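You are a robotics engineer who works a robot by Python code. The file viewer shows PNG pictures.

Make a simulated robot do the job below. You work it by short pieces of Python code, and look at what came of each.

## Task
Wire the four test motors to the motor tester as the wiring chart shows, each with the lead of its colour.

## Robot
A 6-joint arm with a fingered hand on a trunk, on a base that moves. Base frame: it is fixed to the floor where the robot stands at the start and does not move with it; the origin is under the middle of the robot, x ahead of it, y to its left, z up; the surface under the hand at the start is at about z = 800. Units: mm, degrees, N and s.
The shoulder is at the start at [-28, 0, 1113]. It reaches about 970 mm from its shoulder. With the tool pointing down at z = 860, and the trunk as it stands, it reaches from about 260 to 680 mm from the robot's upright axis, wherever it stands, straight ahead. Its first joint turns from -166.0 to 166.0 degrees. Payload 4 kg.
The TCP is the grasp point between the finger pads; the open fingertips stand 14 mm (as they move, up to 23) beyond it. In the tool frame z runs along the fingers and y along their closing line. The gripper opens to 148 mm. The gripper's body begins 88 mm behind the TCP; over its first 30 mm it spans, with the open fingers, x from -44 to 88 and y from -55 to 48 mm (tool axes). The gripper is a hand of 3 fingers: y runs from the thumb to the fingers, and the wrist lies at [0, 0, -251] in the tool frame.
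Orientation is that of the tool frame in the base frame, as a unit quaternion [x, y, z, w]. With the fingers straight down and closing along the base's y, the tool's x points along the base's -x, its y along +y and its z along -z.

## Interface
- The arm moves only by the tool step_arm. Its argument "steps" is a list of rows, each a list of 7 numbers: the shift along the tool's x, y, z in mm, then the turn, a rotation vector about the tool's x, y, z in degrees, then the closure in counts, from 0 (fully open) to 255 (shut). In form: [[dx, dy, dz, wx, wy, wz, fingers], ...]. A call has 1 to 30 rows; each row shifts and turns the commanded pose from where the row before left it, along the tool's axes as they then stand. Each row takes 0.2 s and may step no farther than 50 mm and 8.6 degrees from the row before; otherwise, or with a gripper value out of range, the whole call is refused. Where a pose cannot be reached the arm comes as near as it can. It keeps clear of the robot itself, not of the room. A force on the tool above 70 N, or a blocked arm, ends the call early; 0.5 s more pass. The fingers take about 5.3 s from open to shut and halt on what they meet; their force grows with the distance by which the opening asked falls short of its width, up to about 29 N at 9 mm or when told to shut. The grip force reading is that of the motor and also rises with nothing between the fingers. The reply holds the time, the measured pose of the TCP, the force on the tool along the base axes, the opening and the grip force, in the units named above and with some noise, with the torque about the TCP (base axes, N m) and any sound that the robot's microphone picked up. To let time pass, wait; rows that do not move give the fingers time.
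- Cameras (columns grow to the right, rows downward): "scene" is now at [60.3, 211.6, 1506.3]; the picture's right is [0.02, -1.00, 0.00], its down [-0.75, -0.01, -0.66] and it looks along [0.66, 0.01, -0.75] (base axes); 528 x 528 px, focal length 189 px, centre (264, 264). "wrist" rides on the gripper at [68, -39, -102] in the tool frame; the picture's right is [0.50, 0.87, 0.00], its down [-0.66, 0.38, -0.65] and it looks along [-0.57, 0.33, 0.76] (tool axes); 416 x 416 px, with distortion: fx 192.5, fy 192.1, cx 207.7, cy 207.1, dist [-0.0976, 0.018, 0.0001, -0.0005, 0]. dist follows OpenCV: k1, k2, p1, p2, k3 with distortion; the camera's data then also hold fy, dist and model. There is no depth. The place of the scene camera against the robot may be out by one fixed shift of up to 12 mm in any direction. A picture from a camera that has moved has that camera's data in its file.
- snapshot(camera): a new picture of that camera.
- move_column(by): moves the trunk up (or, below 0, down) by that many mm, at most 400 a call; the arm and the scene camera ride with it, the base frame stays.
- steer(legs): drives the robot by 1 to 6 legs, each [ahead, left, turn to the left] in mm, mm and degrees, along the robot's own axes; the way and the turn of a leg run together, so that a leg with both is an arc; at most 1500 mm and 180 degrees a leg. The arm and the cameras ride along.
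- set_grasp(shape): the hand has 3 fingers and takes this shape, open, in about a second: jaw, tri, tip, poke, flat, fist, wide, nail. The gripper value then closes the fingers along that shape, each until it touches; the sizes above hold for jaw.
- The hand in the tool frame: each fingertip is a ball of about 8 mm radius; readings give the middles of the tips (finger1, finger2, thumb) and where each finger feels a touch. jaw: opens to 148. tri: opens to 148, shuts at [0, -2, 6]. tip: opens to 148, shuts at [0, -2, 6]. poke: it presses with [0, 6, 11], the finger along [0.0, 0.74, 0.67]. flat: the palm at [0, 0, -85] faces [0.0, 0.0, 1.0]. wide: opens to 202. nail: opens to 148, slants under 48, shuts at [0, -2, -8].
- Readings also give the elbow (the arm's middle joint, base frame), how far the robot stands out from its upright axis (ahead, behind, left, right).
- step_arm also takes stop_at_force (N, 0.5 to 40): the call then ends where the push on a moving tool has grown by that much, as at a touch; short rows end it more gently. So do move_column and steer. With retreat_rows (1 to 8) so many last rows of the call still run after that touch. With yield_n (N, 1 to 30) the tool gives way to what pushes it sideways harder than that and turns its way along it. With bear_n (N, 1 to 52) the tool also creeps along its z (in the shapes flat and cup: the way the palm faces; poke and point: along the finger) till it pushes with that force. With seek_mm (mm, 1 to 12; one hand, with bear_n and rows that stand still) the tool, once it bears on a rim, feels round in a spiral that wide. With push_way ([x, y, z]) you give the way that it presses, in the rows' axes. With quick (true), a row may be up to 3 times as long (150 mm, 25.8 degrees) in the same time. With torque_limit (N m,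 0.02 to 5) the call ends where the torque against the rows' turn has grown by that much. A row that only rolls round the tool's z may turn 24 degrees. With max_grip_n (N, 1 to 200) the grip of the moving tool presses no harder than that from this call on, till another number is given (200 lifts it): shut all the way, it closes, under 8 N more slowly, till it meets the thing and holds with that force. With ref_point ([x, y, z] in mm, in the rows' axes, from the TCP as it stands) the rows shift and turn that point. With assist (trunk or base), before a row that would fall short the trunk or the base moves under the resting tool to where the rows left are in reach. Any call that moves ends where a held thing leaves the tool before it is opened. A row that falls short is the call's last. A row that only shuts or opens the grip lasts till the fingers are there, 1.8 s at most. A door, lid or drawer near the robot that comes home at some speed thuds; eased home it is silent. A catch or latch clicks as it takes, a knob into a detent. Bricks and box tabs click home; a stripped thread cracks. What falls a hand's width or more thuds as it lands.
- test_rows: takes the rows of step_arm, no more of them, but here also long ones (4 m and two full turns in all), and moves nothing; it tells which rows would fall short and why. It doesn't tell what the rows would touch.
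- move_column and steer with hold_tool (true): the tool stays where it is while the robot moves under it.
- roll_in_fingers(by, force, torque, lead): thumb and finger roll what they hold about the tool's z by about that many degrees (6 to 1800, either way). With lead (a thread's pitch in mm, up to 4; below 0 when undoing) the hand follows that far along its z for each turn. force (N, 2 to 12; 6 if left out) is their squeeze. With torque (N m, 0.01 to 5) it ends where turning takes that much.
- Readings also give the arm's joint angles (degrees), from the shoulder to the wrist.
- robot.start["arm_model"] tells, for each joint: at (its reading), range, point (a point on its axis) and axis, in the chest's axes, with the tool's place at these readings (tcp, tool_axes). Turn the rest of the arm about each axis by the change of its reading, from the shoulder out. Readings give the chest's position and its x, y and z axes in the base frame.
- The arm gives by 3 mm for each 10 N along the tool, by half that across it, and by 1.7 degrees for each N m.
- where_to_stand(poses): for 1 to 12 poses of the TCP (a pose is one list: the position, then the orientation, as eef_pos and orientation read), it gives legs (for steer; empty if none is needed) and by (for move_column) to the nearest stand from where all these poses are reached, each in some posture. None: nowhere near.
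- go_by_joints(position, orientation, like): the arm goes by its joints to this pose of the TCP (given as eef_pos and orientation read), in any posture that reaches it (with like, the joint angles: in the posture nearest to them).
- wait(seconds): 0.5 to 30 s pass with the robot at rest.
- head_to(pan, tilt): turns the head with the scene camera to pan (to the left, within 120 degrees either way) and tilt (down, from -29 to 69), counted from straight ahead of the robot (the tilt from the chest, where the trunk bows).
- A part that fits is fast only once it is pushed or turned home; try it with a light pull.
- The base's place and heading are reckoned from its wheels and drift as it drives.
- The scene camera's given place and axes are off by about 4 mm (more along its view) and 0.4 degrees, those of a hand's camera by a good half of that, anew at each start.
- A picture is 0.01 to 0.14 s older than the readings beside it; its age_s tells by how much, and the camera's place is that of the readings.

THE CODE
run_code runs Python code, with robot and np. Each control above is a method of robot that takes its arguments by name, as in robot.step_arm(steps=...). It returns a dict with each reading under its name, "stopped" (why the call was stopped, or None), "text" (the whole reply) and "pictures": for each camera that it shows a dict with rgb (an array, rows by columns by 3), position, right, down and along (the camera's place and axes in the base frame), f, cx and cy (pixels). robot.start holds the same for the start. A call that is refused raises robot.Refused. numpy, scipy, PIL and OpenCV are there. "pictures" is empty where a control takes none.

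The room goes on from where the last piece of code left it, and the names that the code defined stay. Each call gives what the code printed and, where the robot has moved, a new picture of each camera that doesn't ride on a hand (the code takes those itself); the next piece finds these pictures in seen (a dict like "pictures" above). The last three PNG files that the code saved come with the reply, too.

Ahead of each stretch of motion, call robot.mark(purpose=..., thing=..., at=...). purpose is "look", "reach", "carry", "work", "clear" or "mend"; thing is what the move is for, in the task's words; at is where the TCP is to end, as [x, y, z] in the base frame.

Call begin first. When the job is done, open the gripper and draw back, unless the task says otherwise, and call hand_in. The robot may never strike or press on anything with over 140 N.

Request:
begin()

```text
The code runs in /workdir/runs/start0.
time_s: 0.0
eef_pos: [403.6, 225.3, 1096.2]
orientation: [0.0, 1.0, 0.001, 0.0]
force: [0.2, -0.3, 0.2]
moment: [0.0, -0.03, 0.01]
finger_gap: 147.9
finger_force: 0.1
shape: jaw
fingertips: [[71.5, 40.8, 5.9], [-70.8, 41.5, 5.8], [-0.6, -82.4, 6.0]]
joint angles: [-29.7, 11.5, 0.0, 95.8, -4.5, 65.5, -58.7]
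elbow: [119.0, 56.0, 1454.2]
trunk travel left (down, up): [-264.0, 53.0]
robot x, y, heading: [0.6, 2.4, 0.1]
stands out: [487.0, 285.0, 333.0, 260.0]
chest position: [-56.6, -0.2, 1117.5]
chest axes: [[0.9897, 0.0, -0.1431], [0.0, 1.0, 0.0], [0.1431, 0.0, 0.9897]]
head pan, tilt: [1.1, 48.3]
at 0 s; pictures: scene
```

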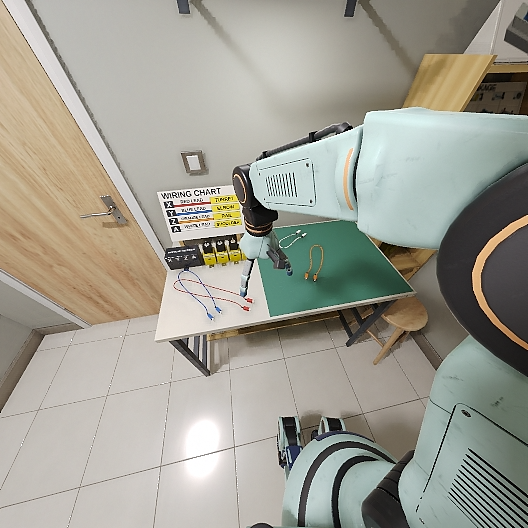

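```python
import cv2, json
from PIL import Image
print(robot.start.keys())
print(robot.start['text'])
print(robot.start['arm_model'])
s=robot.snapshot(camera='scene'); w=robot.snapshot(camera='wrist')
print(s['text']); print(w['text'])
S=s['pictures']['scene']; W=w['pictures']['wrist']
print({k:v for k,v in S.items() if k!='rgb'}); print({k:v for k,v in W.items() if k!='rgb'})
def crop(P,x0,y0,x1,y1,k,name):
    im=Image.fromarray(P['rgb'][y0:y1,x0:x1]).resize(((x1-x0)*k,(y1-y0)*k),Image.BICUBIC); im.save(name)
crop(S,140,170,350,350,5,'a.png')
crop(W,0,0,416,416,2,'b.png')
```

```text
dict_keys(['stopped', 'text', 'time_s', 'eef_pos', 'orientation', 'force', 'moment', 'finger_gap', 'finger_force', 'shape', 'fingertips', 'joint angles', 'elbow', 'trunk travel left (down, up)', 'robot x, y, heading', 'stands out', 'chest position', 'chest axes', 'head pan, tilt', 'pictures', 'arm_model'])
time_s: 0.0
eef_pos: [403.6, 225.3, 1096.2]
orientation: [0.0, 1.0, 0.001, 0.0]
force: [0.2, -0.3, 0.2]
moment: [0.0, -0.03, 0.01]
finger_gap: 147.9
finger_force: 0.1
shape: jaw
fingertips: [[71.5, 40.8, 5.9], [-70.8, 41.5, 5.8], [-0.6, -82.4, 6.0]]
joint angles: [-29.7, 11.5, 0.0, 95.8, -4.5, 65.5, -58.7]
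elbow: [119.0, 56.0, 1454.2]
trunk travel left (down, up): [-264.0, 53.0]
robot x, y, heading: [0.6, 2.4, 0.1]
stands out: [487.0, 285.0, 333.0, 260.0]
chest position: [-56.6, -0.2, 1117.5]
chest axes: [[0.9897, 0.0, -0.1431], [0.0, 1.0, 0.0], [0.1431, 0.0, 0.9897]]
head pan, tilt: [1.1, 48.3]
{'at': [-29.73, 11.52, 0.0, 95.83, -4.48, 65.54, -58.66], 'range': [[-164.0, 164.0], [-84.0, 118.0], [0.0, 0.0], [2.0, 147.0], [-164.0, 164.0], [-115.0, 115.0], [-172.0, 172.0]], 'point': [[30.0, 0.0, -167.5], [30.0, 0.0, 0.0], [49.5, 11.1, 110.1], [127.3, 55.6, 359.3], [228.8, 113.5, 362.6], [423.6, 224.8, 292.5], [433.6, 224.8, 223.2]], 'axis': [[0.0, 0.0, -1.0], [-0.4959, 0.8684, 0.0], [0.0, 0.0, 0.0], [-0.4959, 0.8684, 0.0], [0.8288, 0.4733, -0.2983], [-0.5146, 0.8542, -0.0746], [0.1434, 0.0, -0.9897]], 'slides': [False, False, False, False, False, False, False], 'tcp': [459.5, 224.8, 44.4], 'tool_axes': [[-0.9897, 0.0001, -0.1434], [0.0001, 1.0, 0.0], [0.1434, 0.0, -0.9897]]}
taken
taken
{'position': array([  60.3,  211.6, 1506.3]), 'right': array([ 0.019 , -0.9998,  0.    ]), 'down': array([-0.7469, -0.0142, -0.6648]), 'along': array([ 0.6647,  0.0126, -0.747 ]), 'f': 188.9, 'cx': 264.0, 'cy': 264.0, 'age_s': 0.113}
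{'position': array([ 335.8,  184.9, 1196.3]), 'right': array([-4.998e-01,  8.661e-01, -8.000e-04]), 'down': array([0.6548, 0.3785, 0.6542]), 'along': array([ 0.5669,  0.3264, -0.7563]), 'f': 192.5, 'cx': 207.7, 'cy': 207.1, 'fy': 192.1, 'dist': array([-0.0976,  0.018 ,  0.0001, -0.0005,  0.    ]), 'model': 'radial', 'age_s': 0.121}
at 0 s; pictures: a.png, b.png
```

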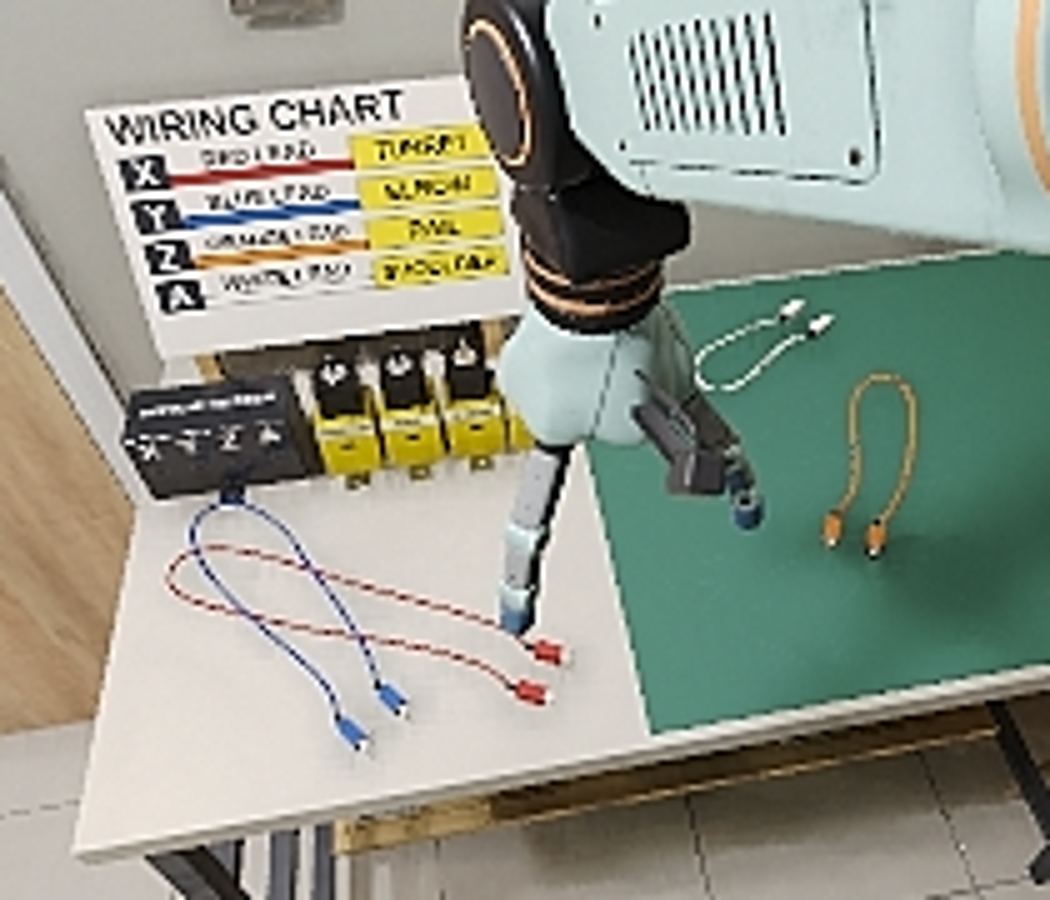

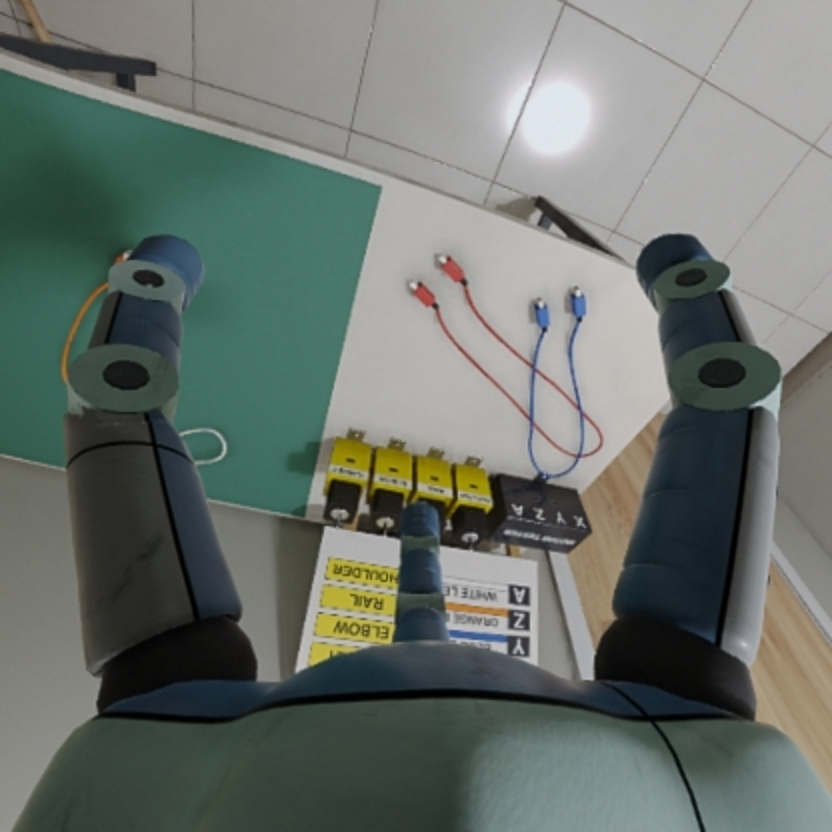

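```python
from scipy.spatial.transform import Rotation as Rot
def snap(cam,n=1):
    Ps=[robot.snapshot(camera=cam)['pictures'][cam] for i in range(n)]
    P=dict(Ps[0]); P['rgb']=np.mean([p['rgb'].astype(float) for p in Ps],axis=0).round().astype(np.uint8)
    for k in ['position','right','down','along']: P[k]=np.mean([p[k] for p in Ps],axis=0)
    return P
def Kd(P):
    K=np.array([[P['f'],0,P['cx']],[0,P.get('fy',P['f']),P['cy']],[0,0,1]]); return K,np.array(P.get('dist',np.zeros(5)),float)
def ray(P,u,v):
    K,d=Kd(P); x,y=cv2.undistortPointsIter(np.array([[[u,v]]],float),K,d,None,None,(3,100,1e-9))[0,0]
    r=x*P['right']+y*P['down']+P['along']; return r/np.linalg.norm(r)
def onz(P,u,v,z):
    r=ray(P,u,v); return P['position']+r*(z-P['position'][2])/r[2]
def proj(P,X):
    X=np.atleast_2d(np.array(X,float))-P['position']; c=np.stack([X@P['right'],X@P['down'],X@P['along']],1)
    K,d=Kd(P); return cv2.projectPoints(c,np.zeros(3),np.zeros(3),K,d)[0][:,0]
def tri(obs):
    A=np.zeros((3,3));b=np.zeros(3)
    for P,u,v in obs:
        r=ray(P,u,v);M=np.eye(3)-np.outer(r,r);A+=M;b+=M@P['position']
    X=np.linalg.solve(A,b)
    return X,[np.round(proj(P,X)[0]-[u,v],1) for P,u,v in obs]
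def crop(P,x0,y0,x1,y1,k,name,flip=False,gain=1.0,grid=None,pts=None):
    a=P['rgb'][y0:y1,x0:x1]
    if gain!=1.0: a=(255*(a/255.)**(1/gain)).astype(np.uint8)
    a=cv2.resize(a,None,fx=k,fy=k,interpolation=cv2.INTER_CUBIC)
    H,Wd=a.shape[:2]
    if flip: a=np.ascontiguousarray(a[::-1,::-1])
    def T(u,v):
        x=(u-x0+.5)*k-.5;y=(v-y0+.5)*k-.5
        if flip: x=Wd-1-x;y=H-1-y
        return int(round(x)),int(round(y))
    if grid:
        for u in range(-(-x0//grid)*grid,x1,grid):
            x,_=T(u,y0); cv2.line(a,(x,0),(x,8),(255,0,255),1); cv2.putText(a,str(u),(x-12,20),0,0.4,(255,0,255),1)
        for v in range(-(-y0//grid)*grid,y1,grid):
            _,y=T(x0,v); cv2.line(a,(0,y),(8,y),(255,0,255),1); cv2.putText(a,str(v),(10,y+4),0,0.4,(255,0,255),1)
        for u in range(-(-x0//grid)*grid,x1,grid):
            for v in range(-(-y0//grid)*grid,y1,grid):
                cv2.circle(a,T(u,v),1,(255,0,255),-1)
    if pts is not None:
        for p in pts: cv2.drawMarker(a,T(*p),(0,255,0),cv2.MARKER_CROSS,7,1)
    Image.fromarray(a).save(name)
S0=snap('scene',8);W0=snap('wrist',8)
crop(S0,155,225,260,285,10,'a.png',gain=1.3,grid=10)
crop(W0,150,200,305,290,7,'b.png',flip=True,gain=1.5,grid=10)
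crop(W0,190,110,310,240,8,'c.png',flip=True,gain=1.2,grid=10)
```

```text
at 0 s; pictures: a.png, b.png, c.png
```

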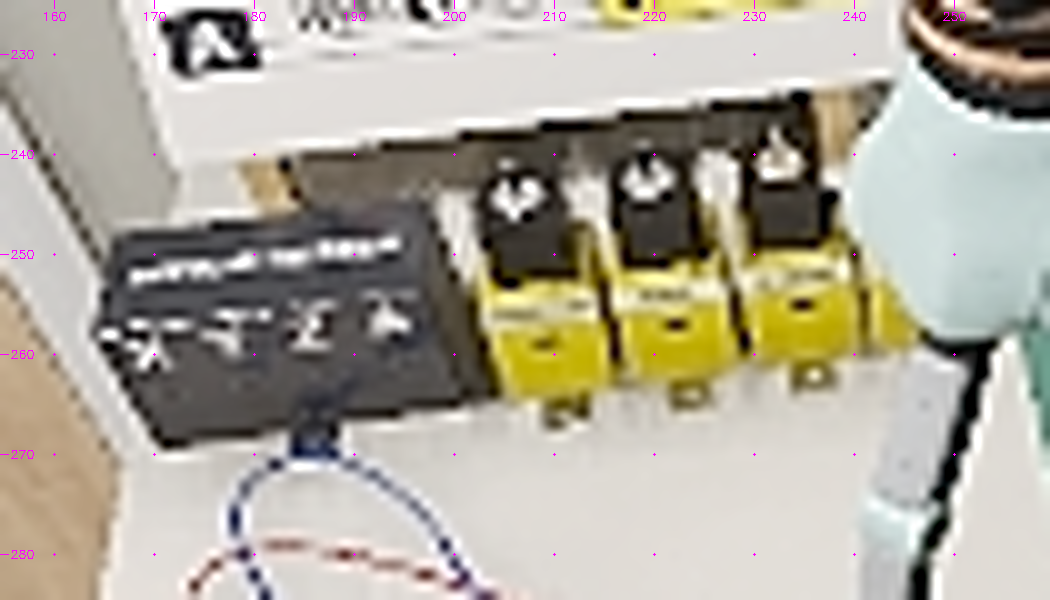

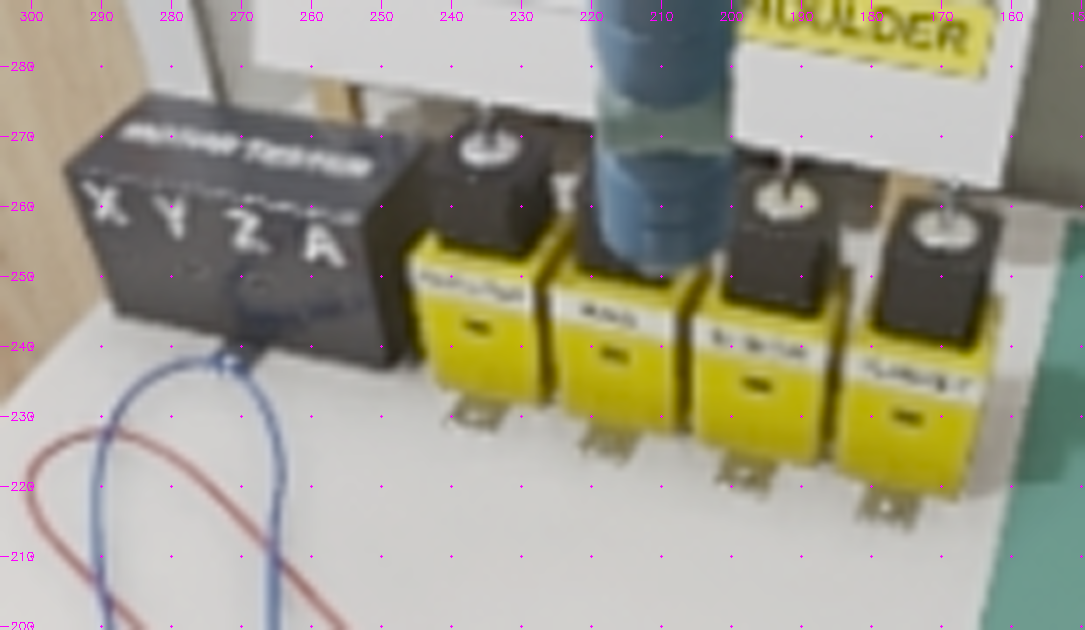

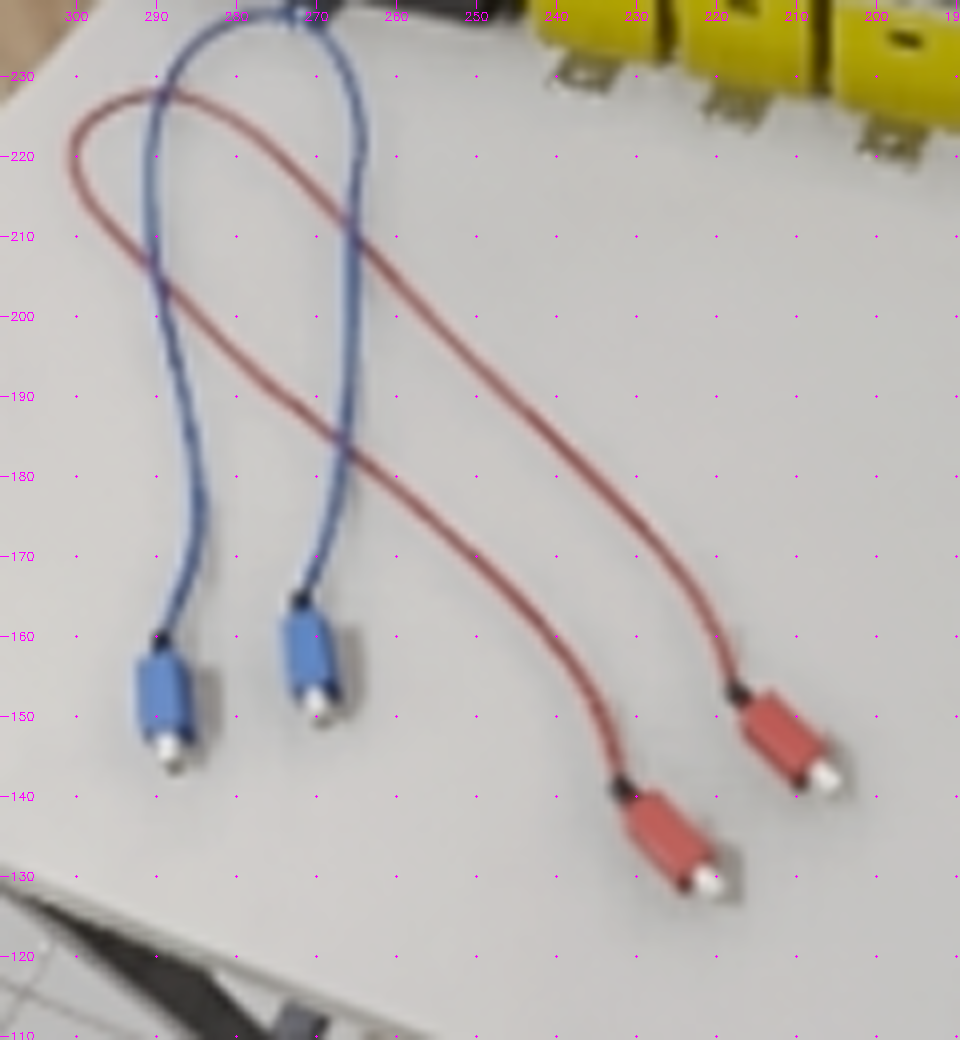

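```python
np.set_printoptions(precision=1,suppress=True,linewidth=160)
def s5(x,y): return (140+(x+.5)/5-.5,170+(y+.5)/5-.5)
pairs={'blueL':(s5(350,731),(289,152.5)),'blueR':(s5(391,697),(270.7,158)),'redN':(s5(531,691),(226,135)),'redF':(s5(549,654),(211.8,147.3)),
'sock_sh':((209,259),(236.3,242.8)),'sock_rail':((222.2,257),(216.8,238.8)),'sock_el':((234.8,255),(196.3,234.5)),
'testerTL':((163.5,257.5),(295,265.5)),'testerBL':((171,269.3),(288,244.5)),'testerBR':((202.5,264.5),(249.5,236.5))}
for k,(a,b) in pairs.items():
    print(k,tri([(S0,*a),(W0,*b)]), onz(S0,*a,805),onz(W0,*b,805))
for k,a in {'tFL':s5(75,852),'tFR':(415,290),'tBL':s5(145,420),'or1':s5(833,528),'or2':s5(876,537),'w1':s5(792,309),'w2':s5(821,324),'matF':s5(652,736),'orloop':s5(880,374),'wloop':s5(705,385)}.items(): print(k,onz(S0,*a,800))
crop(S0,260,215,350,295,11,'a.png',gain=1.0,grid=10)
crop(W0,240,230,300,280,16,'b.png',flip=True,gain=1.9,grid=10)
crop(S0,0,0,528,528,2,'c.png')
```

```text
blueL (array([404.3, 435.5, 798.6]), [array([0.4, 0.5]), array([0.2, 1.1])]) [403.2 435.5 805. ] [401.5 429.2 805. ]
blueR (array([436.2, 408.9, 797.4]), [array([0.3, 0.4]), array([0.1, 0.8])]) [433.8 408.1 805. ] [433. 403. 805.]
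redN (array([443.8, 292.5, 797.8]), [array([0.5, 0.3]), array([0.6, 1. ])]) [441.4 293.8 805. ] [440.5 288.3 805. ]
redF (array([484.9, 281.8, 789.1]), [array([0.3, 0.2]), array([0.3, 0.6])]) [476.5 281.4 805. ] [478.3 276.9 805. ]
sock_sh (array([701.4, 498.5, 818.3]), [array([ 0. , -0.1]), array([ 0.1, -0.2])]) [713.1 504.  805. ] [715.  509.8 805. ]
sock_rail (array([713. , 433.9, 821.1]), [array([ 0., -0.]), array([-0.,  0.])]) [728.4 439.1 805. ] [729.2 444.6 805. ]
sock_el (array([731.5, 373.3, 817. ]), [array([-0. ,  0.1]), array([-0.1,  0.2])]) [744.  376.1 805. ] [743.3 379.2 805. ]
testerTL (array([657.4, 690.8, 868.7]), [array([-0. ,  0.3]), array([-0.2,  0.4])]) [719.1 739.4 805. ] [717.6 787.6 805. ]
testerBL (array([647.1, 678.9, 795.8]), [array([0. , 0.3]), array([-0.1,  0.4])]) [641.4 673.6 805. ] [638.1 666.3 805. ]
testerBR (array([669. , 525.8, 808.7]), [array([0. , 0.5]), array([-0.2,  0.7])]) [675.2 528.2 805. ] [669.1 527.6 805. ]
tFL [306.2 619.5 800. ]
tFR [ 546.4 -452.6  800. ]
tBL [752.5 726.9 800. ]
or1 [621.3  21.6 800. ]
or2 [611.3 -17.6 800. ]
w1 [950.6  27.4 800. ]
w2 [923.6  -3.6 800. ]
matF [406.  194.1 800. ]
orloop [838.9 -58.2 800. ]
wloop [817.5 135.4 800. ]
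at 0 s; pictures: a.png, b.png, c.png
```

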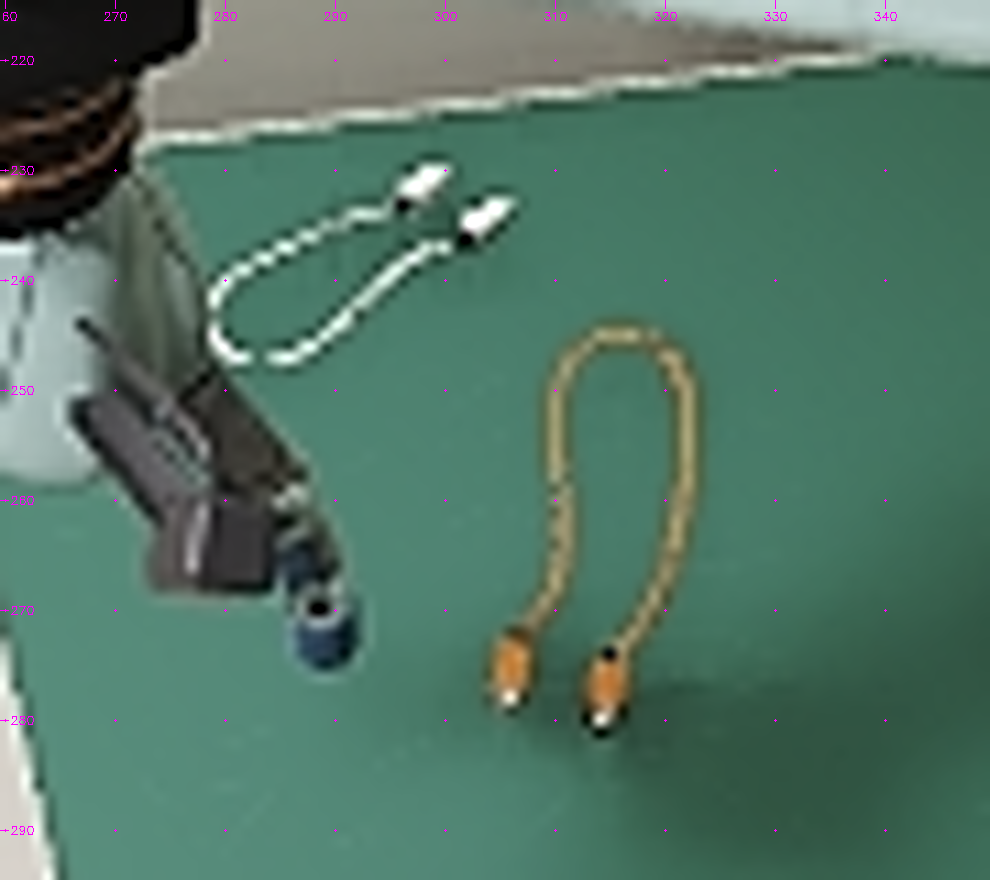

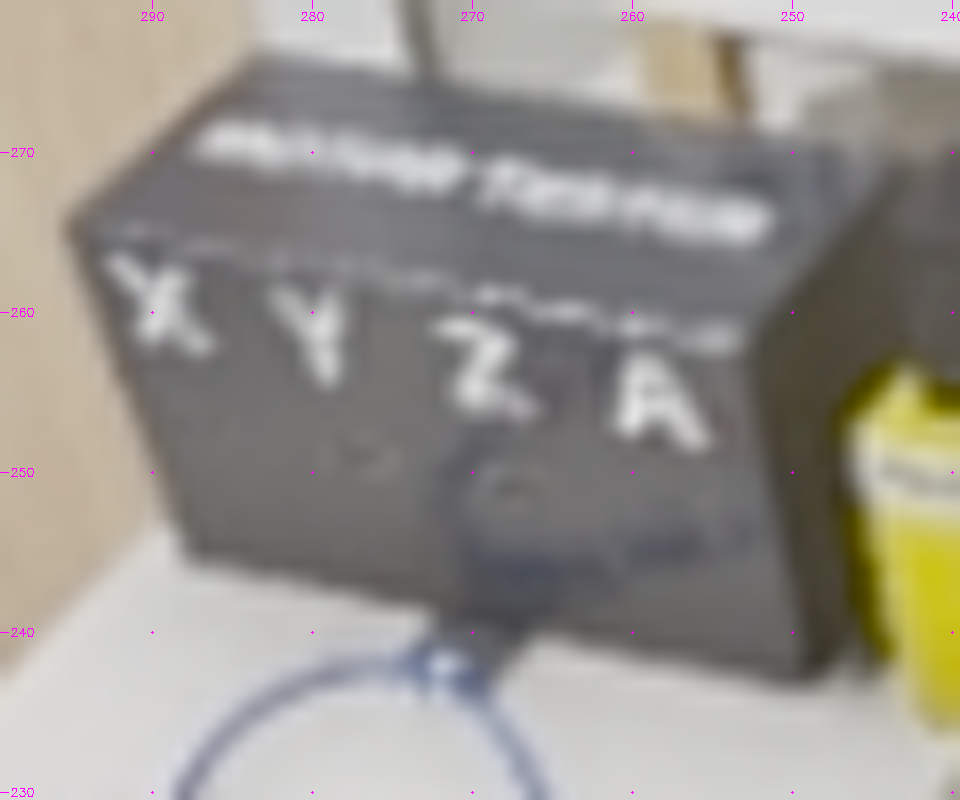

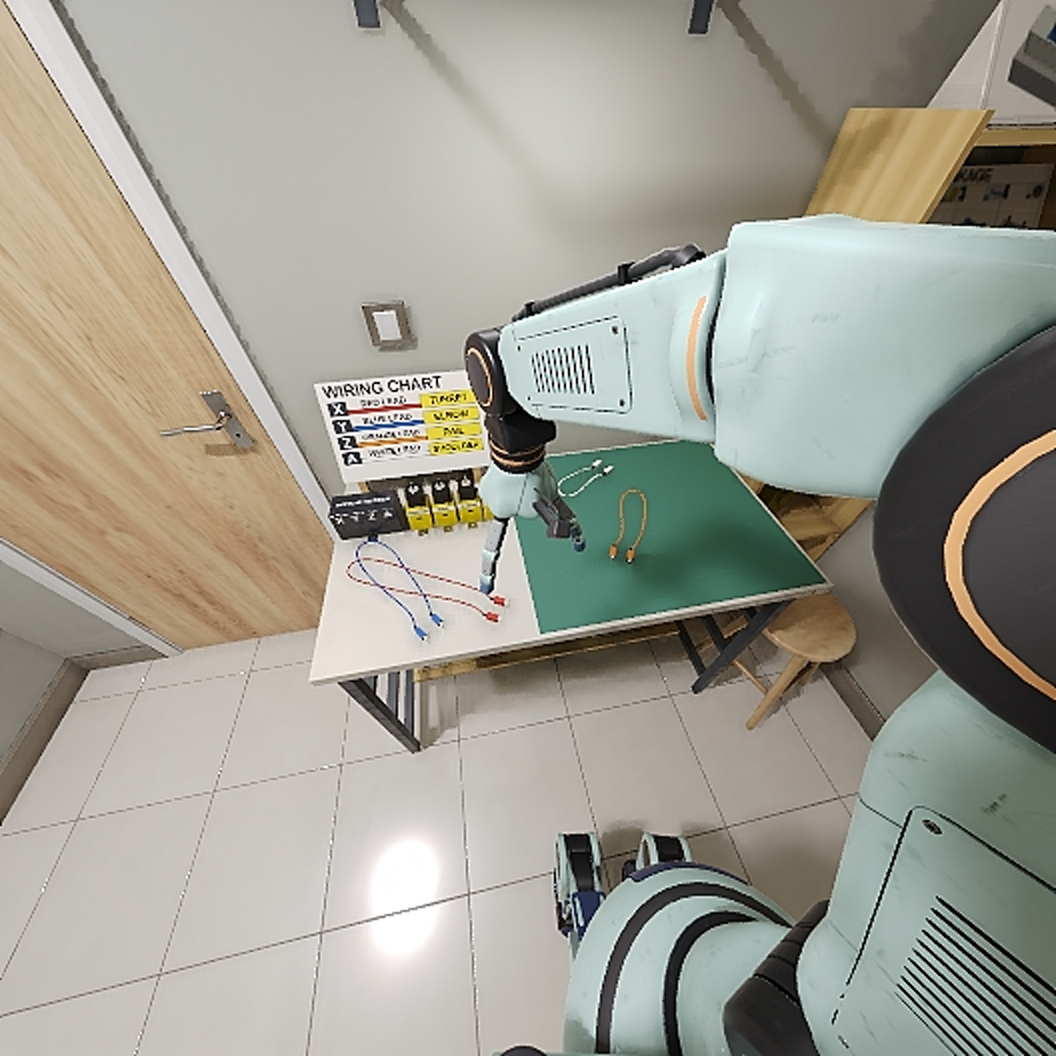

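```python
AM=robot.start['arm_model']
q0=np.array(AM['at']);PT=np.array(AM['point']);AX=np.array(AM['axis']);RNG=np.array(AM['range'])
TA=np.array(AM['tool_axes']).T
IDX=[0,1,3,4,5,6]
def fk(q):
    R=np.eye(3);t=np.zeros(3);ps=[];axs=[]
    for i in IDX:
        ps.append(R@PT[i]+t);axs.append(R@AX[i])
        Ri=Rot.from_rotvec(AX[i]/np.linalg.norm(AX[i])*np.radians(q[i]-q0[i])).as_matrix()
        t=R@(PT[i]-Ri@PT[i])+t;R=R@Ri
    return R@np.array(AM['tcp'])+t,R@TA,np.array(ps),np.array(axs)
def ik(p,R,q,ch,it=40):
    cp,cR=ch;p=cR.T@(p-cp);R=cR.T@R;q=np.array(q,float)
    for _ in range(it):
        pp,RR,ps,axs=fk(q)
        e=np.r_[(p-pp)/300,Rot.from_matrix(R@RR.T).as_rotvec()]
        if np.linalg.norm(e)<1e-4:break
        J=np.r_[np.cross(axs,pp-ps).T/300,axs.T]
        d=np.linalg.solve(J.T@J+1e-4*np.eye(6),J.T@e);d*=min(1,0.3/np.abs(d).max())
        q[IDX]+=np.degrees(d)
    return q,np.linalg.norm(e)
def chest(r): return np.array(r['chest position']),np.array(r['chest axes']).T
r=robot.start;ch0=chest(r)
p,R,ps,_=fk(q0);print(ch0[1]@p+ch0[0],(ch0[1]@R).round(2));print(np.linalg.norm(ps[2]-ps[1]),np.linalg.norm(ps[4]-ps[2]),np.linalg.norm(p-ps[4]))
for z in (0,100,200): print('wheel',z,onz(S0,288,417,z),onz(S0,332,417,z))
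for z in (400,600,700,800): print('knee',z,onz(S0,335,432,z),onz(S0,285,500,z))
print('table foot',onz(S0,208,375,0),onz(S0,347,346,0),onz(S0,207,336,0),'pallet',onz(S0,210,341,0),onz(S0,335,318,0),'wall',onz(S0,90,326,0))
for k,(a,b) in {'w1':((296.2,233.2),(300.5,229.7)),'w2':((301.8,236.3),(306.2,232.7)),'o1':((306.5,272.3),(305.8,278.3)),'o2':((314.8,274),(314.2,280.2))}.items():
    A=onz(S0,*a,803);B=onz(S0,*b,803);print(k,A,B,np.degrees(np.arctan2(*(B-A)[[1,0]])),np.linalg.norm(B-A))
for k,(a,b) in {'bL':((289.4,160.5),(288,143.8)),'bR':((271.9,165.3),(269.5,149.5)),'rN':((232.7,141.8),(219.7,128.2)),'rF':((218.2,153.7),(205,141.2))}.items():
    A=onz(W0,*a,803);B=onz(W0,*b,803);print(k,A,B,np.degrees(np.arctan2(*(B-A)[[1,0]])),np.linalg.norm(B-A))
print('edge',[onz(W0,u/2,v/2,800) for u,v in [(0,49),(385,171),(634,268)]])
print('chart',tri([(S0,172.3,241.7),(W0,268,280)]))
```

```text
[ 404.5  224.6 1095.7] [[-1.  0.  0.]
 [ 0.  1.  0.]
 [-0. -0. -1.]]
376.37101376168704 347.6845840701023 250.68390454913535
wheel 0 [133.1  64.    0. ] [ 138.3 -208.9    0. ]
wheel 100 [128.3  73.8 100. ] [ 133.1 -180.9  100. ]
wheel 200 [123.5  83.6 200. ] [ 128. -153.  200.]
knee 400 [ 66.6 -99.1 400. ] [-126.5  130.1  400. ]
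knee 600 [ 65.4 -42.9 600. ] [-92.7 144.8 600. ]
knee 700 [ 64.9 -14.8 700. ] [-75.8 152.2 700. ]
knee 800 [ 64.3  13.3 800. ] [-58.9 159.5 800. ]
table foot [351.8 609.7   0. ] [ 567.7 -418.     0. ] [623.9 676.7   0. ] pallet [585.3 644.6   0. ] [ 797.1 -378.7    0. ] wall [ 687.8 1661.2    0. ]
w1 [930.   40.3 803. ] [963.2  11.7 803. ] -40.831537839787465 43.78818637882834
w2 [902.8  10.9 803. ] [935.7 -18.5 803. ] -41.73792155362419 44.18166794151415
o1 [636.7  18.6 803. ] [600.4  26.6 803. ] 167.58542518739102 37.12119059690018
o2 [627.  -19.5 803. ] [590.1 -10.9 803. ] 166.81072571101217 37.875026898341446
bL [415.7 445.5 803. ] [388.2 414.  803. ] -131.1932841633857 41.83484299442094
bR [446.1 418.9 803. ] [419.3 388.1 803. ] -131.00517375174783 40.837680799314874
rN [446.2 309.1 803. ] [435.7 270.2 803. ] -105.06398389590274 40.32703159796517
rF [484.8 297.1 803. ] [474.5 258.  803. ] -104.77948164262959 40.39659558166534
edge [array([ 462.4, -128.1,  800. ]), array([394.6, 186.9, 800. ]), array([338.9, 454. , 800. ])]
chart (array([789.8, 701.5, 850.9]), [array([ 0. , -0.1]), array([ 0. , -0.1])])
at 0 s; pictures: none, as the robot has not moved
```

```python
PH=np.radians(12.0);U=np.array([np.cos(PH),np.sin(PH),0]);V=np.array([-np.sin(PH),np.cos(PH),0]);Z=np.array([0,0,1.])
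def T2B(u,v,z): return u*U+v*V+z*Z
def B2T(p): p=np.array(p);return np.array([p@U,p@V,p[2]])
def dirv(psi): return np.array([np.cos(np.radians(psi)),np.sin(np.radians(psi)),0])
def gR(psi,th,a=30):
    d=dirv(psi);th=np.radians(th);a=np.radians(a)
    z=d*np.sin(th)-Z*np.cos(th);t=d*np.cos(th)+Z*np.sin(th);s=np.cross(z,t)
    return np.stack([np.cos(a)*t-np.sin(a)*s,np.sin(a)*t+np.cos(a)*s,z],1)
def chest_at(x,y,h,dz=0):
    Rz=Rot.from_euler('z',h,degrees=True).as_matrix()
    return Rz@ch0[0]+[x,y,dz],Rz@ch0[1]
def inlim(q): return np.all(q[IDX]>=RNG[IDX,0]) and np.all(q[IDX]<=RNG[IDX,1])
def allik(p,R,ch):
    out=[]
    w=ch[1].T@(p-251*R[:,2]-ch[0]);az=np.degrees(np.arctan2(w[1],w[0]-30))
    for q4 in (-90,0,90):
        for q5 in (-50,50):
            for q6 in(-100,60):
                q,e=ik(p,R,[-az,30,0,70,q4,q5,q6],ch)
                q=(q+180)%360-180
                if e<2e-3 and q[3]>0 and not any(np.abs(q-o).max()<3 for o in out): out.append(q)
    return out
G={'w1':([945,27,810],-41),'o2':([610,-15,810],167-360),'bR':([434,405,810],-131),'rF':([480,279,810],-105),
'X':(T2B(765,510,835),12),'A':(T2B(765,405,835),12),'SH':(T2B(765,333,835),12),'TU':(T2B(765,140,835),12),'trail':(T2B(680,100,810),-78),'trail2':(T2B(560,0,810),-78)}
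for st in [(220,50,12),(200,100,12),(150,0,12)]:
    b=T2B(st[0],st[1],0);ch=chest_at(b[0],b[1],st[2]);print('stand',st)
    for k,(p,psi) in G.items():
        print(' ',k,[(q[IDX].round(),inlim(q)) for q in allik(np.array(p,float),gR(psi,50,30),ch)])
crop(W0,198,122,240,160,24,'a.png',flip=True,gain=1.2,grid=5)
crop(W0,260,138,300,172,24,'b.png',flip=True,gain=1.2,grid=5)
```

```text
stand (220, 50, 12)
  w1 [(array([  6.,  62.,  68.,  95., -34.,  -1.]), np.True_), (array([  6.,  62.,  68., -85.,  34., 179.]), np.False_)]
  o2 [(array([  25.,   65.,   64., -177.,  -94.,   58.]), np.False_), (array([  25.,   65.,   64.,    3.,   94., -122.]), np.True_)]
  bR [(array([-38.,  61.,  76., 177., -87.,  64.]), np.False_), (array([ -37.,   61.,   76.,   -3.,   87., -116.]), np.True_)]
  rF [(array([-34.,  52.,  97., 154., -73.,  52.]), np.True_), (array([ -34.,   52.,   97.,  -26.,   73., -128.]), np.True_)]
  X [(array([-50.,  59.,  78.,  87., -40.,   6.]), np.True_), (array([ -50.,   59.,   78.,  -93.,   40., -174.]), np.False_)]
  A [(array([-42.,  50.,  97.,  66., -39.,  25.]), np.True_), (array([ -42.,   50.,   97., -114.,   39., -155.]), np.True_)]
  SH [(array([ -36.,   46.,  107., -128.,   39., -144.]), np.True_), (array([-36.,  46., 107.,  52., -39.,  36.]), np.True_)]
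  TU [(array([-13.,  40., 124.,  16., -43.,  55.]), np.True_), (array([ -13.,   40.,  124., -164.,   43., -125.]), np.True_)]
  trail [(array([-26.,  54.,  90., 128., -68.,  34.]), np.True_), (array([ -26.,   54.,   90.,  -52.,   68., -146.]), np.True_)]
  trail2 [(array([-20.,  45., 122., 113., -55.,  54.]), np.True_), (array([ -20.,   45.,  122.,  -67.,   55., -126.]), np.True_)]
stand (200, 100, 12)
  w1 [(array([ 10.,  66.,  58., 102., -31., -12.]), np.True_), (array([ 10.,  66.,  58., -78.,  31., 168.]), np.True_)]
  o2 [(array([  28.,   72.,   47., -180., -104.,   55.]), np.False_), (array([  28.,   72.,   47.,    0.,  104., -125.]), np.True_)]
  bR [(array([-33.,  59.,  80., 174., -85.,  61.]), np.False_), (array([ -33.,   59.,   80.,   -6.,   85., -119.]), np.True_)]
  rF [(array([-28.,  51.,  99., 149., -71.,  50.]), np.True_), (array([ -28.,   51.,   99.,  -31.,   71., -130.]), np.True_)]
  X [(array([-45.,  55.,  84.,  79., -38.,  12.]), np.True_), (array([ -45.,   55.,   84., -101.,   38., -168.]), np.True_)]
  A [(array([-36.,  48., 101.,  57., -37.,  30.]), np.True_), (array([ -37.,   48.,  101., -123.,   37., -150.]), np.True_)]
  SH [(array([ -29.,   45.,  110., -137.,   38., -140.]), np.True_), (array([-29.,  45., 110.,  43., -38.,  40.]), np.True_)]
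  TU [(array([ -6.,  41., 122.,   7., -41.,  57.]), np.True_), (array([  -6.,   41.,  122., -173.,   41., -123.]), np.False_)]
  trail [(array([-20.,  54.,  91., 124., -66.,  32.]), np.True_), (array([ -20.,   54.,   91.,  -56.,   66., -148.]), np.True_)]
  trail2 [(array([-13.,  45., 121., 107., -53.,  53.]), np.True_), (array([ -13.,   45.,  121.,  -73.,   53., -127.]), np.True_)]
stand (150, 0, 12)
  w1 [(array([  1.,  75.,  38., 117., -42., -25.]), np.True_), (array([  1.,  75.,  38., -63.,  42., 155.]), np.True_)]
  o2 [(array([  19.,   73.,   44., -173., -105.,   64.]), np.False_), (array([  19.,   73.,   44.,    7.,  105., -116.]), np.True_)]
  bR [(array([ -37.,   75.,   42.,  177., -106.,   63.]), np.False_), (array([ -37.,   75.,   42.,   -3.,  106., -117.]), np.True_)]
  rF [(array([-34.,  61.,  75., 155., -85.,  46.]), np.True_), (array([ -34.,   61.,   75.,  -25.,   85., -134.]), np.True_)]
  X [(array([-48.,  72.,  47., 106., -41., -21.]), np.True_), (array([-48.,  72.,  47., -74.,  41., 159.]), np.True_)]
  A [(array([-41.,  59.,  75.,  83., -34.,   3.]), np.True_), (array([ -41.,   59.,   75.,  -97.,   34., -177.]), np.False_)]
  SH [(array([-36.,  53.,  88.,  68., -33.,  17.]), np.True_), (array([ -36.,   53.,   88., -112.,   33., -163.]), np.True_)]
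  TU [(array([-17.,  45., 108.,  27., -33.,  46.]), np.True_), (array([ -17.,   45.,  108., -153.,   33., -134.]), np.True_)]
  trail [(array([-27.,  64.,  66., 132., -78.,  23.]), np.True_), (array([ -27.,   64.,   66.,  -48.,   78., -157.]), np.True_)]
  trail2 [(array([-23.,  49., 105., 122., -61.,  42.]), np.True_), (array([ -23.,   49.,  105.,  -58.,   61., -138.]), np.True_)]
at 0 s; pictures: a.png, b.png
```

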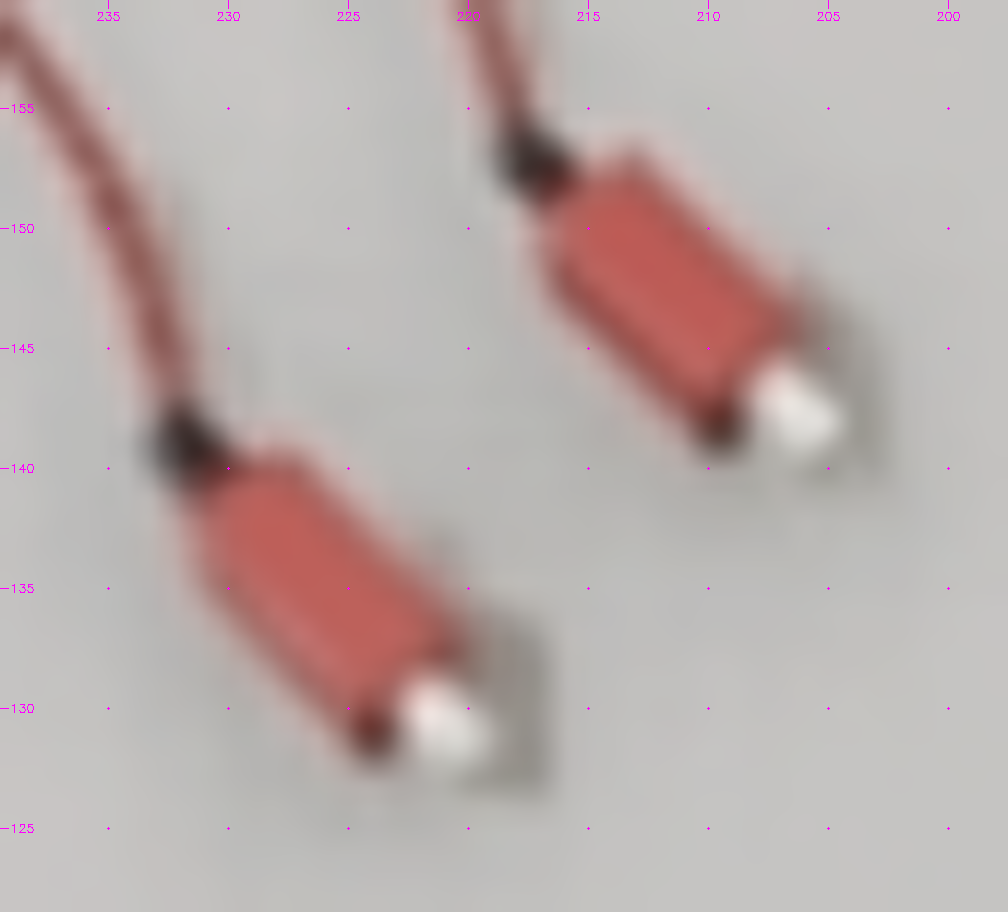

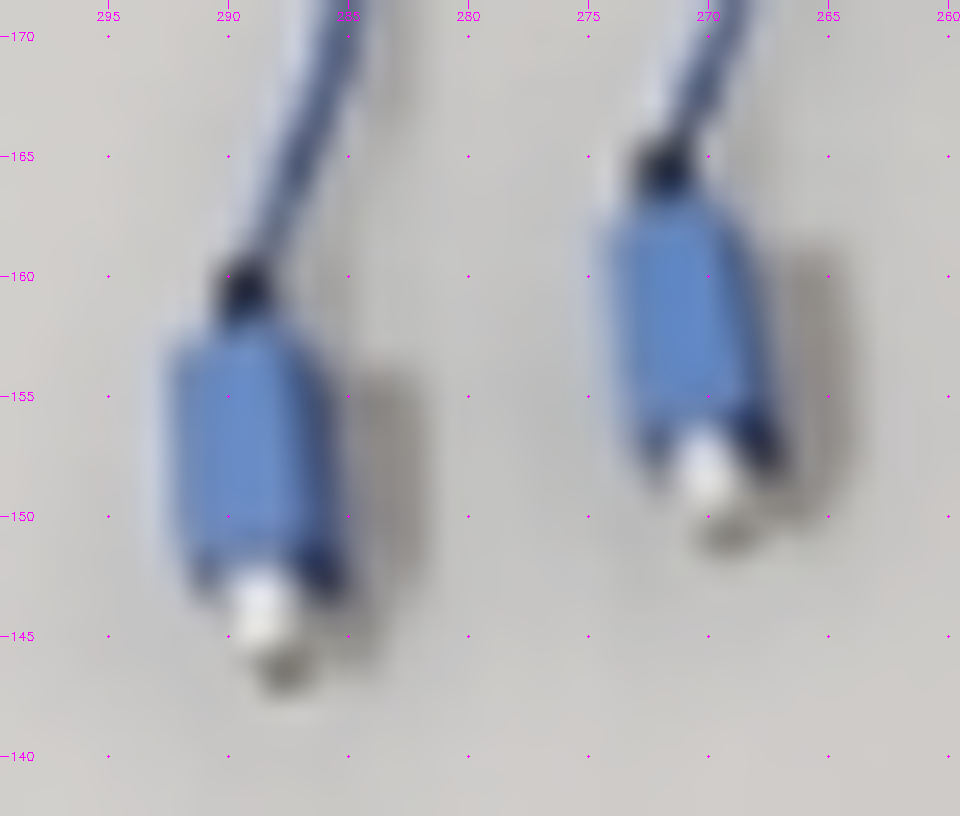

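```python
def pose(r): return np.array(r['eef_pos'],float),Rot.from_quat(r['orientation']).as_matrix()
def rows_from(p,R,poses):
    rows=[]
    for p2,R2,g in poses:
        rows.append([*map(float,R.T@(p2-p)),*map(float,Rot.from_matrix(R.T@R2).as_rotvec(degrees=True)),float(g)]);p,R=p2,R2
    return rows
for st in [(205,30,25),(200,0,25),(220,0,25)]:
    b=T2B(st[0],st[1],0);ch=chest_at(b[0],b[1],st[2]);print('stand',st)
    for k,(p,psi) in G.items():
        print(' ',k,[(q[IDX].round(),bool(inlim(q))) for q in allik(np.array(p,float),gR(psi,50,-90),ch) if q[5]>0])
st=(210,10,25);b=T2B(st[0],st[1],0);Rz=Rot.from_euler('z',-st[2],degrees=True).as_matrix()
p0,R0=pose(robot.start)
for seq in (['w1','A','trail','SH'],['o2','trail','X'],['bR','X','rF','TU']):
    ps=[(Rz@(np.array(G[k][0],float)-b),Rz@gR(G[k][1],50,-90),0) for k in seq]
    print(seq,robot.test_rows(steps=rows_from(p0,R0,ps))['text'])
```

```text
stand (205, 30, 25)
  w1 [(array([ 16.,  64.,  63., -79.,  35., -65.]), True)]
  o2 [(array([35., 66., 63.,  6., 95., -1.]), True)]
  bR [(array([-26.,  63.,  67.,  -1.,  92.,   4.]), True)]
  rF [(array([-23.,  54.,  91., -24.,  76., -10.]), True)]
  X [(array([-37.,  61.,  69., -86.,  40., -62.]), True)]
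  A [(array([ -30.,   52.,   91., -107.,   37.,  -41.]), True)]
  SH [(array([ -25.,   47.,  102., -122.,   36.,  -29.]), True)]
  TU [(array([  -3.,   41.,  120., -160.,   40.,   -5.]), True)]
  trail [(array([-15.,  56.,  84., -48.,  70., -29.]), True)]
  trail2 [(array([-10.,  45., 117., -61.,  55., -10.]), True)]
stand (200, 0, 25)
  w1 [(array([ 14.,  65.,  62., -76.,  37., -65.]), True)]
  o2 [(array([32., 65., 65.,  7., 93.,  1.]), True)]
  bR [(array([-28.,  67.,  59.,   0.,  97.,   5.]), True)]
  rF [(array([-25.,  56.,  85., -22.,  80., -10.]), True)]
  X [(array([-39.,  65.,  59., -79.,  42., -70.]), True)]
  A [(array([ -32.,   54.,   84., -100.,   37.,  -48.]), True)]
  SH [(array([ -27.,   49.,   96., -115.,   36.,  -35.]), True)]
  TU [(array([  -7.,   42.,  117., -154.,   39.,   -8.]), True)]
  trail [(array([-17.,  58.,  79., -46.,  74., -30.]), True)]
  trail2 [(array([-14.,  46., 114., -57.,  58., -12.]), True)]
stand (220, 0, 25)
  w1 [(array([ 14.,  62.,  69., -82.,  36., -59.]), True)]
  o2 [(array([33., 62., 71.,  7., 90.,  0.]), True)]
  bR [(array([-29.,  65.,  64.,   1.,  94.,   6.]), True)]
  rF [(array([-26.,  55.,  89., -21.,  78.,  -9.]), True)]
  X [(array([-40.,  63.,  64., -81.,  42., -66.]), True)]
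  A [(array([ -34.,   53.,   88., -102.,   38.,  -44.]), True)]
  SH [(array([ -28.,   48.,  100., -117.,   37.,  -32.]), True)]
  TU [(array([  -8.,   41.,  121., -154.,   41.,   -7.]), True)]
  trail [(array([-18.,  56.,  84., -46.,  72., -28.]), True)]
  trail2 [(array([-15.,  45., 117., -57.,  56.,  -9.]), True)]
['w1', 'A', 'trail', 'SH'] every row is in reach
fingertips at the last pose, as now bent (base frame): [[577.0, 124.0, 799.0], [609.0, 263.0, 799.0], [670.0, 176.0, 894.0]]
['o2', 'trail', 'X'] every row is in reach
fingertips at the last pose, as now bent (base frame): [[616.0, 297.0, 799.0], [648.0, 435.0, 799.0], [709.0, 348.0, 893.0]]
['bR', 'X', 'rF', 'TU'] every row is in reach
fingertips at the last pose, as now bent (base frame): [[533.0, -63.0, 800.0], [565.0, 75.0, 800.0], [626.0, -12.0, 894.0]]
at 0 s; pictures: scene
```

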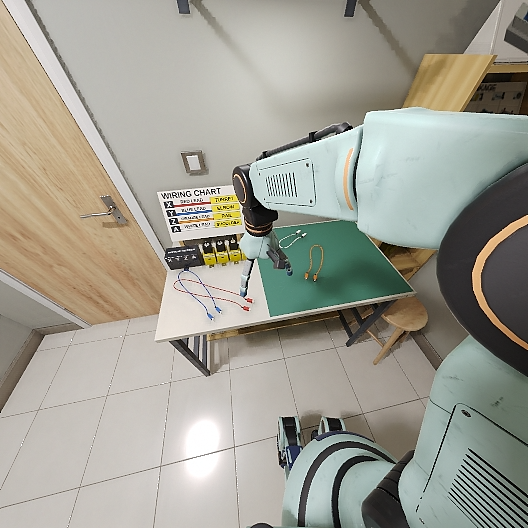

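```python
b=T2B(210,10,0);h=25.
d=Rot.from_euler('z',-h/2,degrees=True).apply(b-[0.6,2.4,0])/np.sinc(np.radians(h/2)/np.pi)
robot.mark(purpose='reach',thing='white lead',at=[940,30,812])
r=robot.steer(legs=[[float(d[0]),float(d[1]),h]]);print(r['text'])
S1=snap('scene',8);W1=snap('wrist',8)
crop(W1,0,0,416,416,2,'a.png',flip=True,gain=1.3)
crop(S1,150,150,450,450,4,'b.png',grid=20)
```

```text
time_s: 2.2
eef_pos: [476.3, 420.9, 1095.9]
orientation: [-0.211, 0.978, 0.0, 0.0]
force: [-1.1, -0.2, -0.7]
moment: [-0.02, -0.01, 0.06]
finger_gap: 147.9
finger_force: 0.1
shape: jaw
fingertips: [[71.5, 40.8, 5.9], [-70.8, 41.5, 5.8], [-0.6, -82.4, 6.0]]
joint angles: [-29.7, 11.5, 0.0, 95.8, -4.5, 65.5, -58.7]
elbow: [287.3, 150.2, 1452.8]
trunk travel left (down, up): [-264.0, 53.0]
robot x, y, heading: [198.4, 52.1, 24.4]
stands out: [486.0, 285.0, 333.0, 260.0]
chest position: [148.3, 26.0, 1117.0]
chest axes: [[0.9017, 0.4081, -0.1428], [-0.4123, 0.911, 0.0], [0.1301, 0.0589, 0.9897]]
head pan, tilt: [1.1, 48.3]
at 2 s; pictures: scene, a.png, b.png
```

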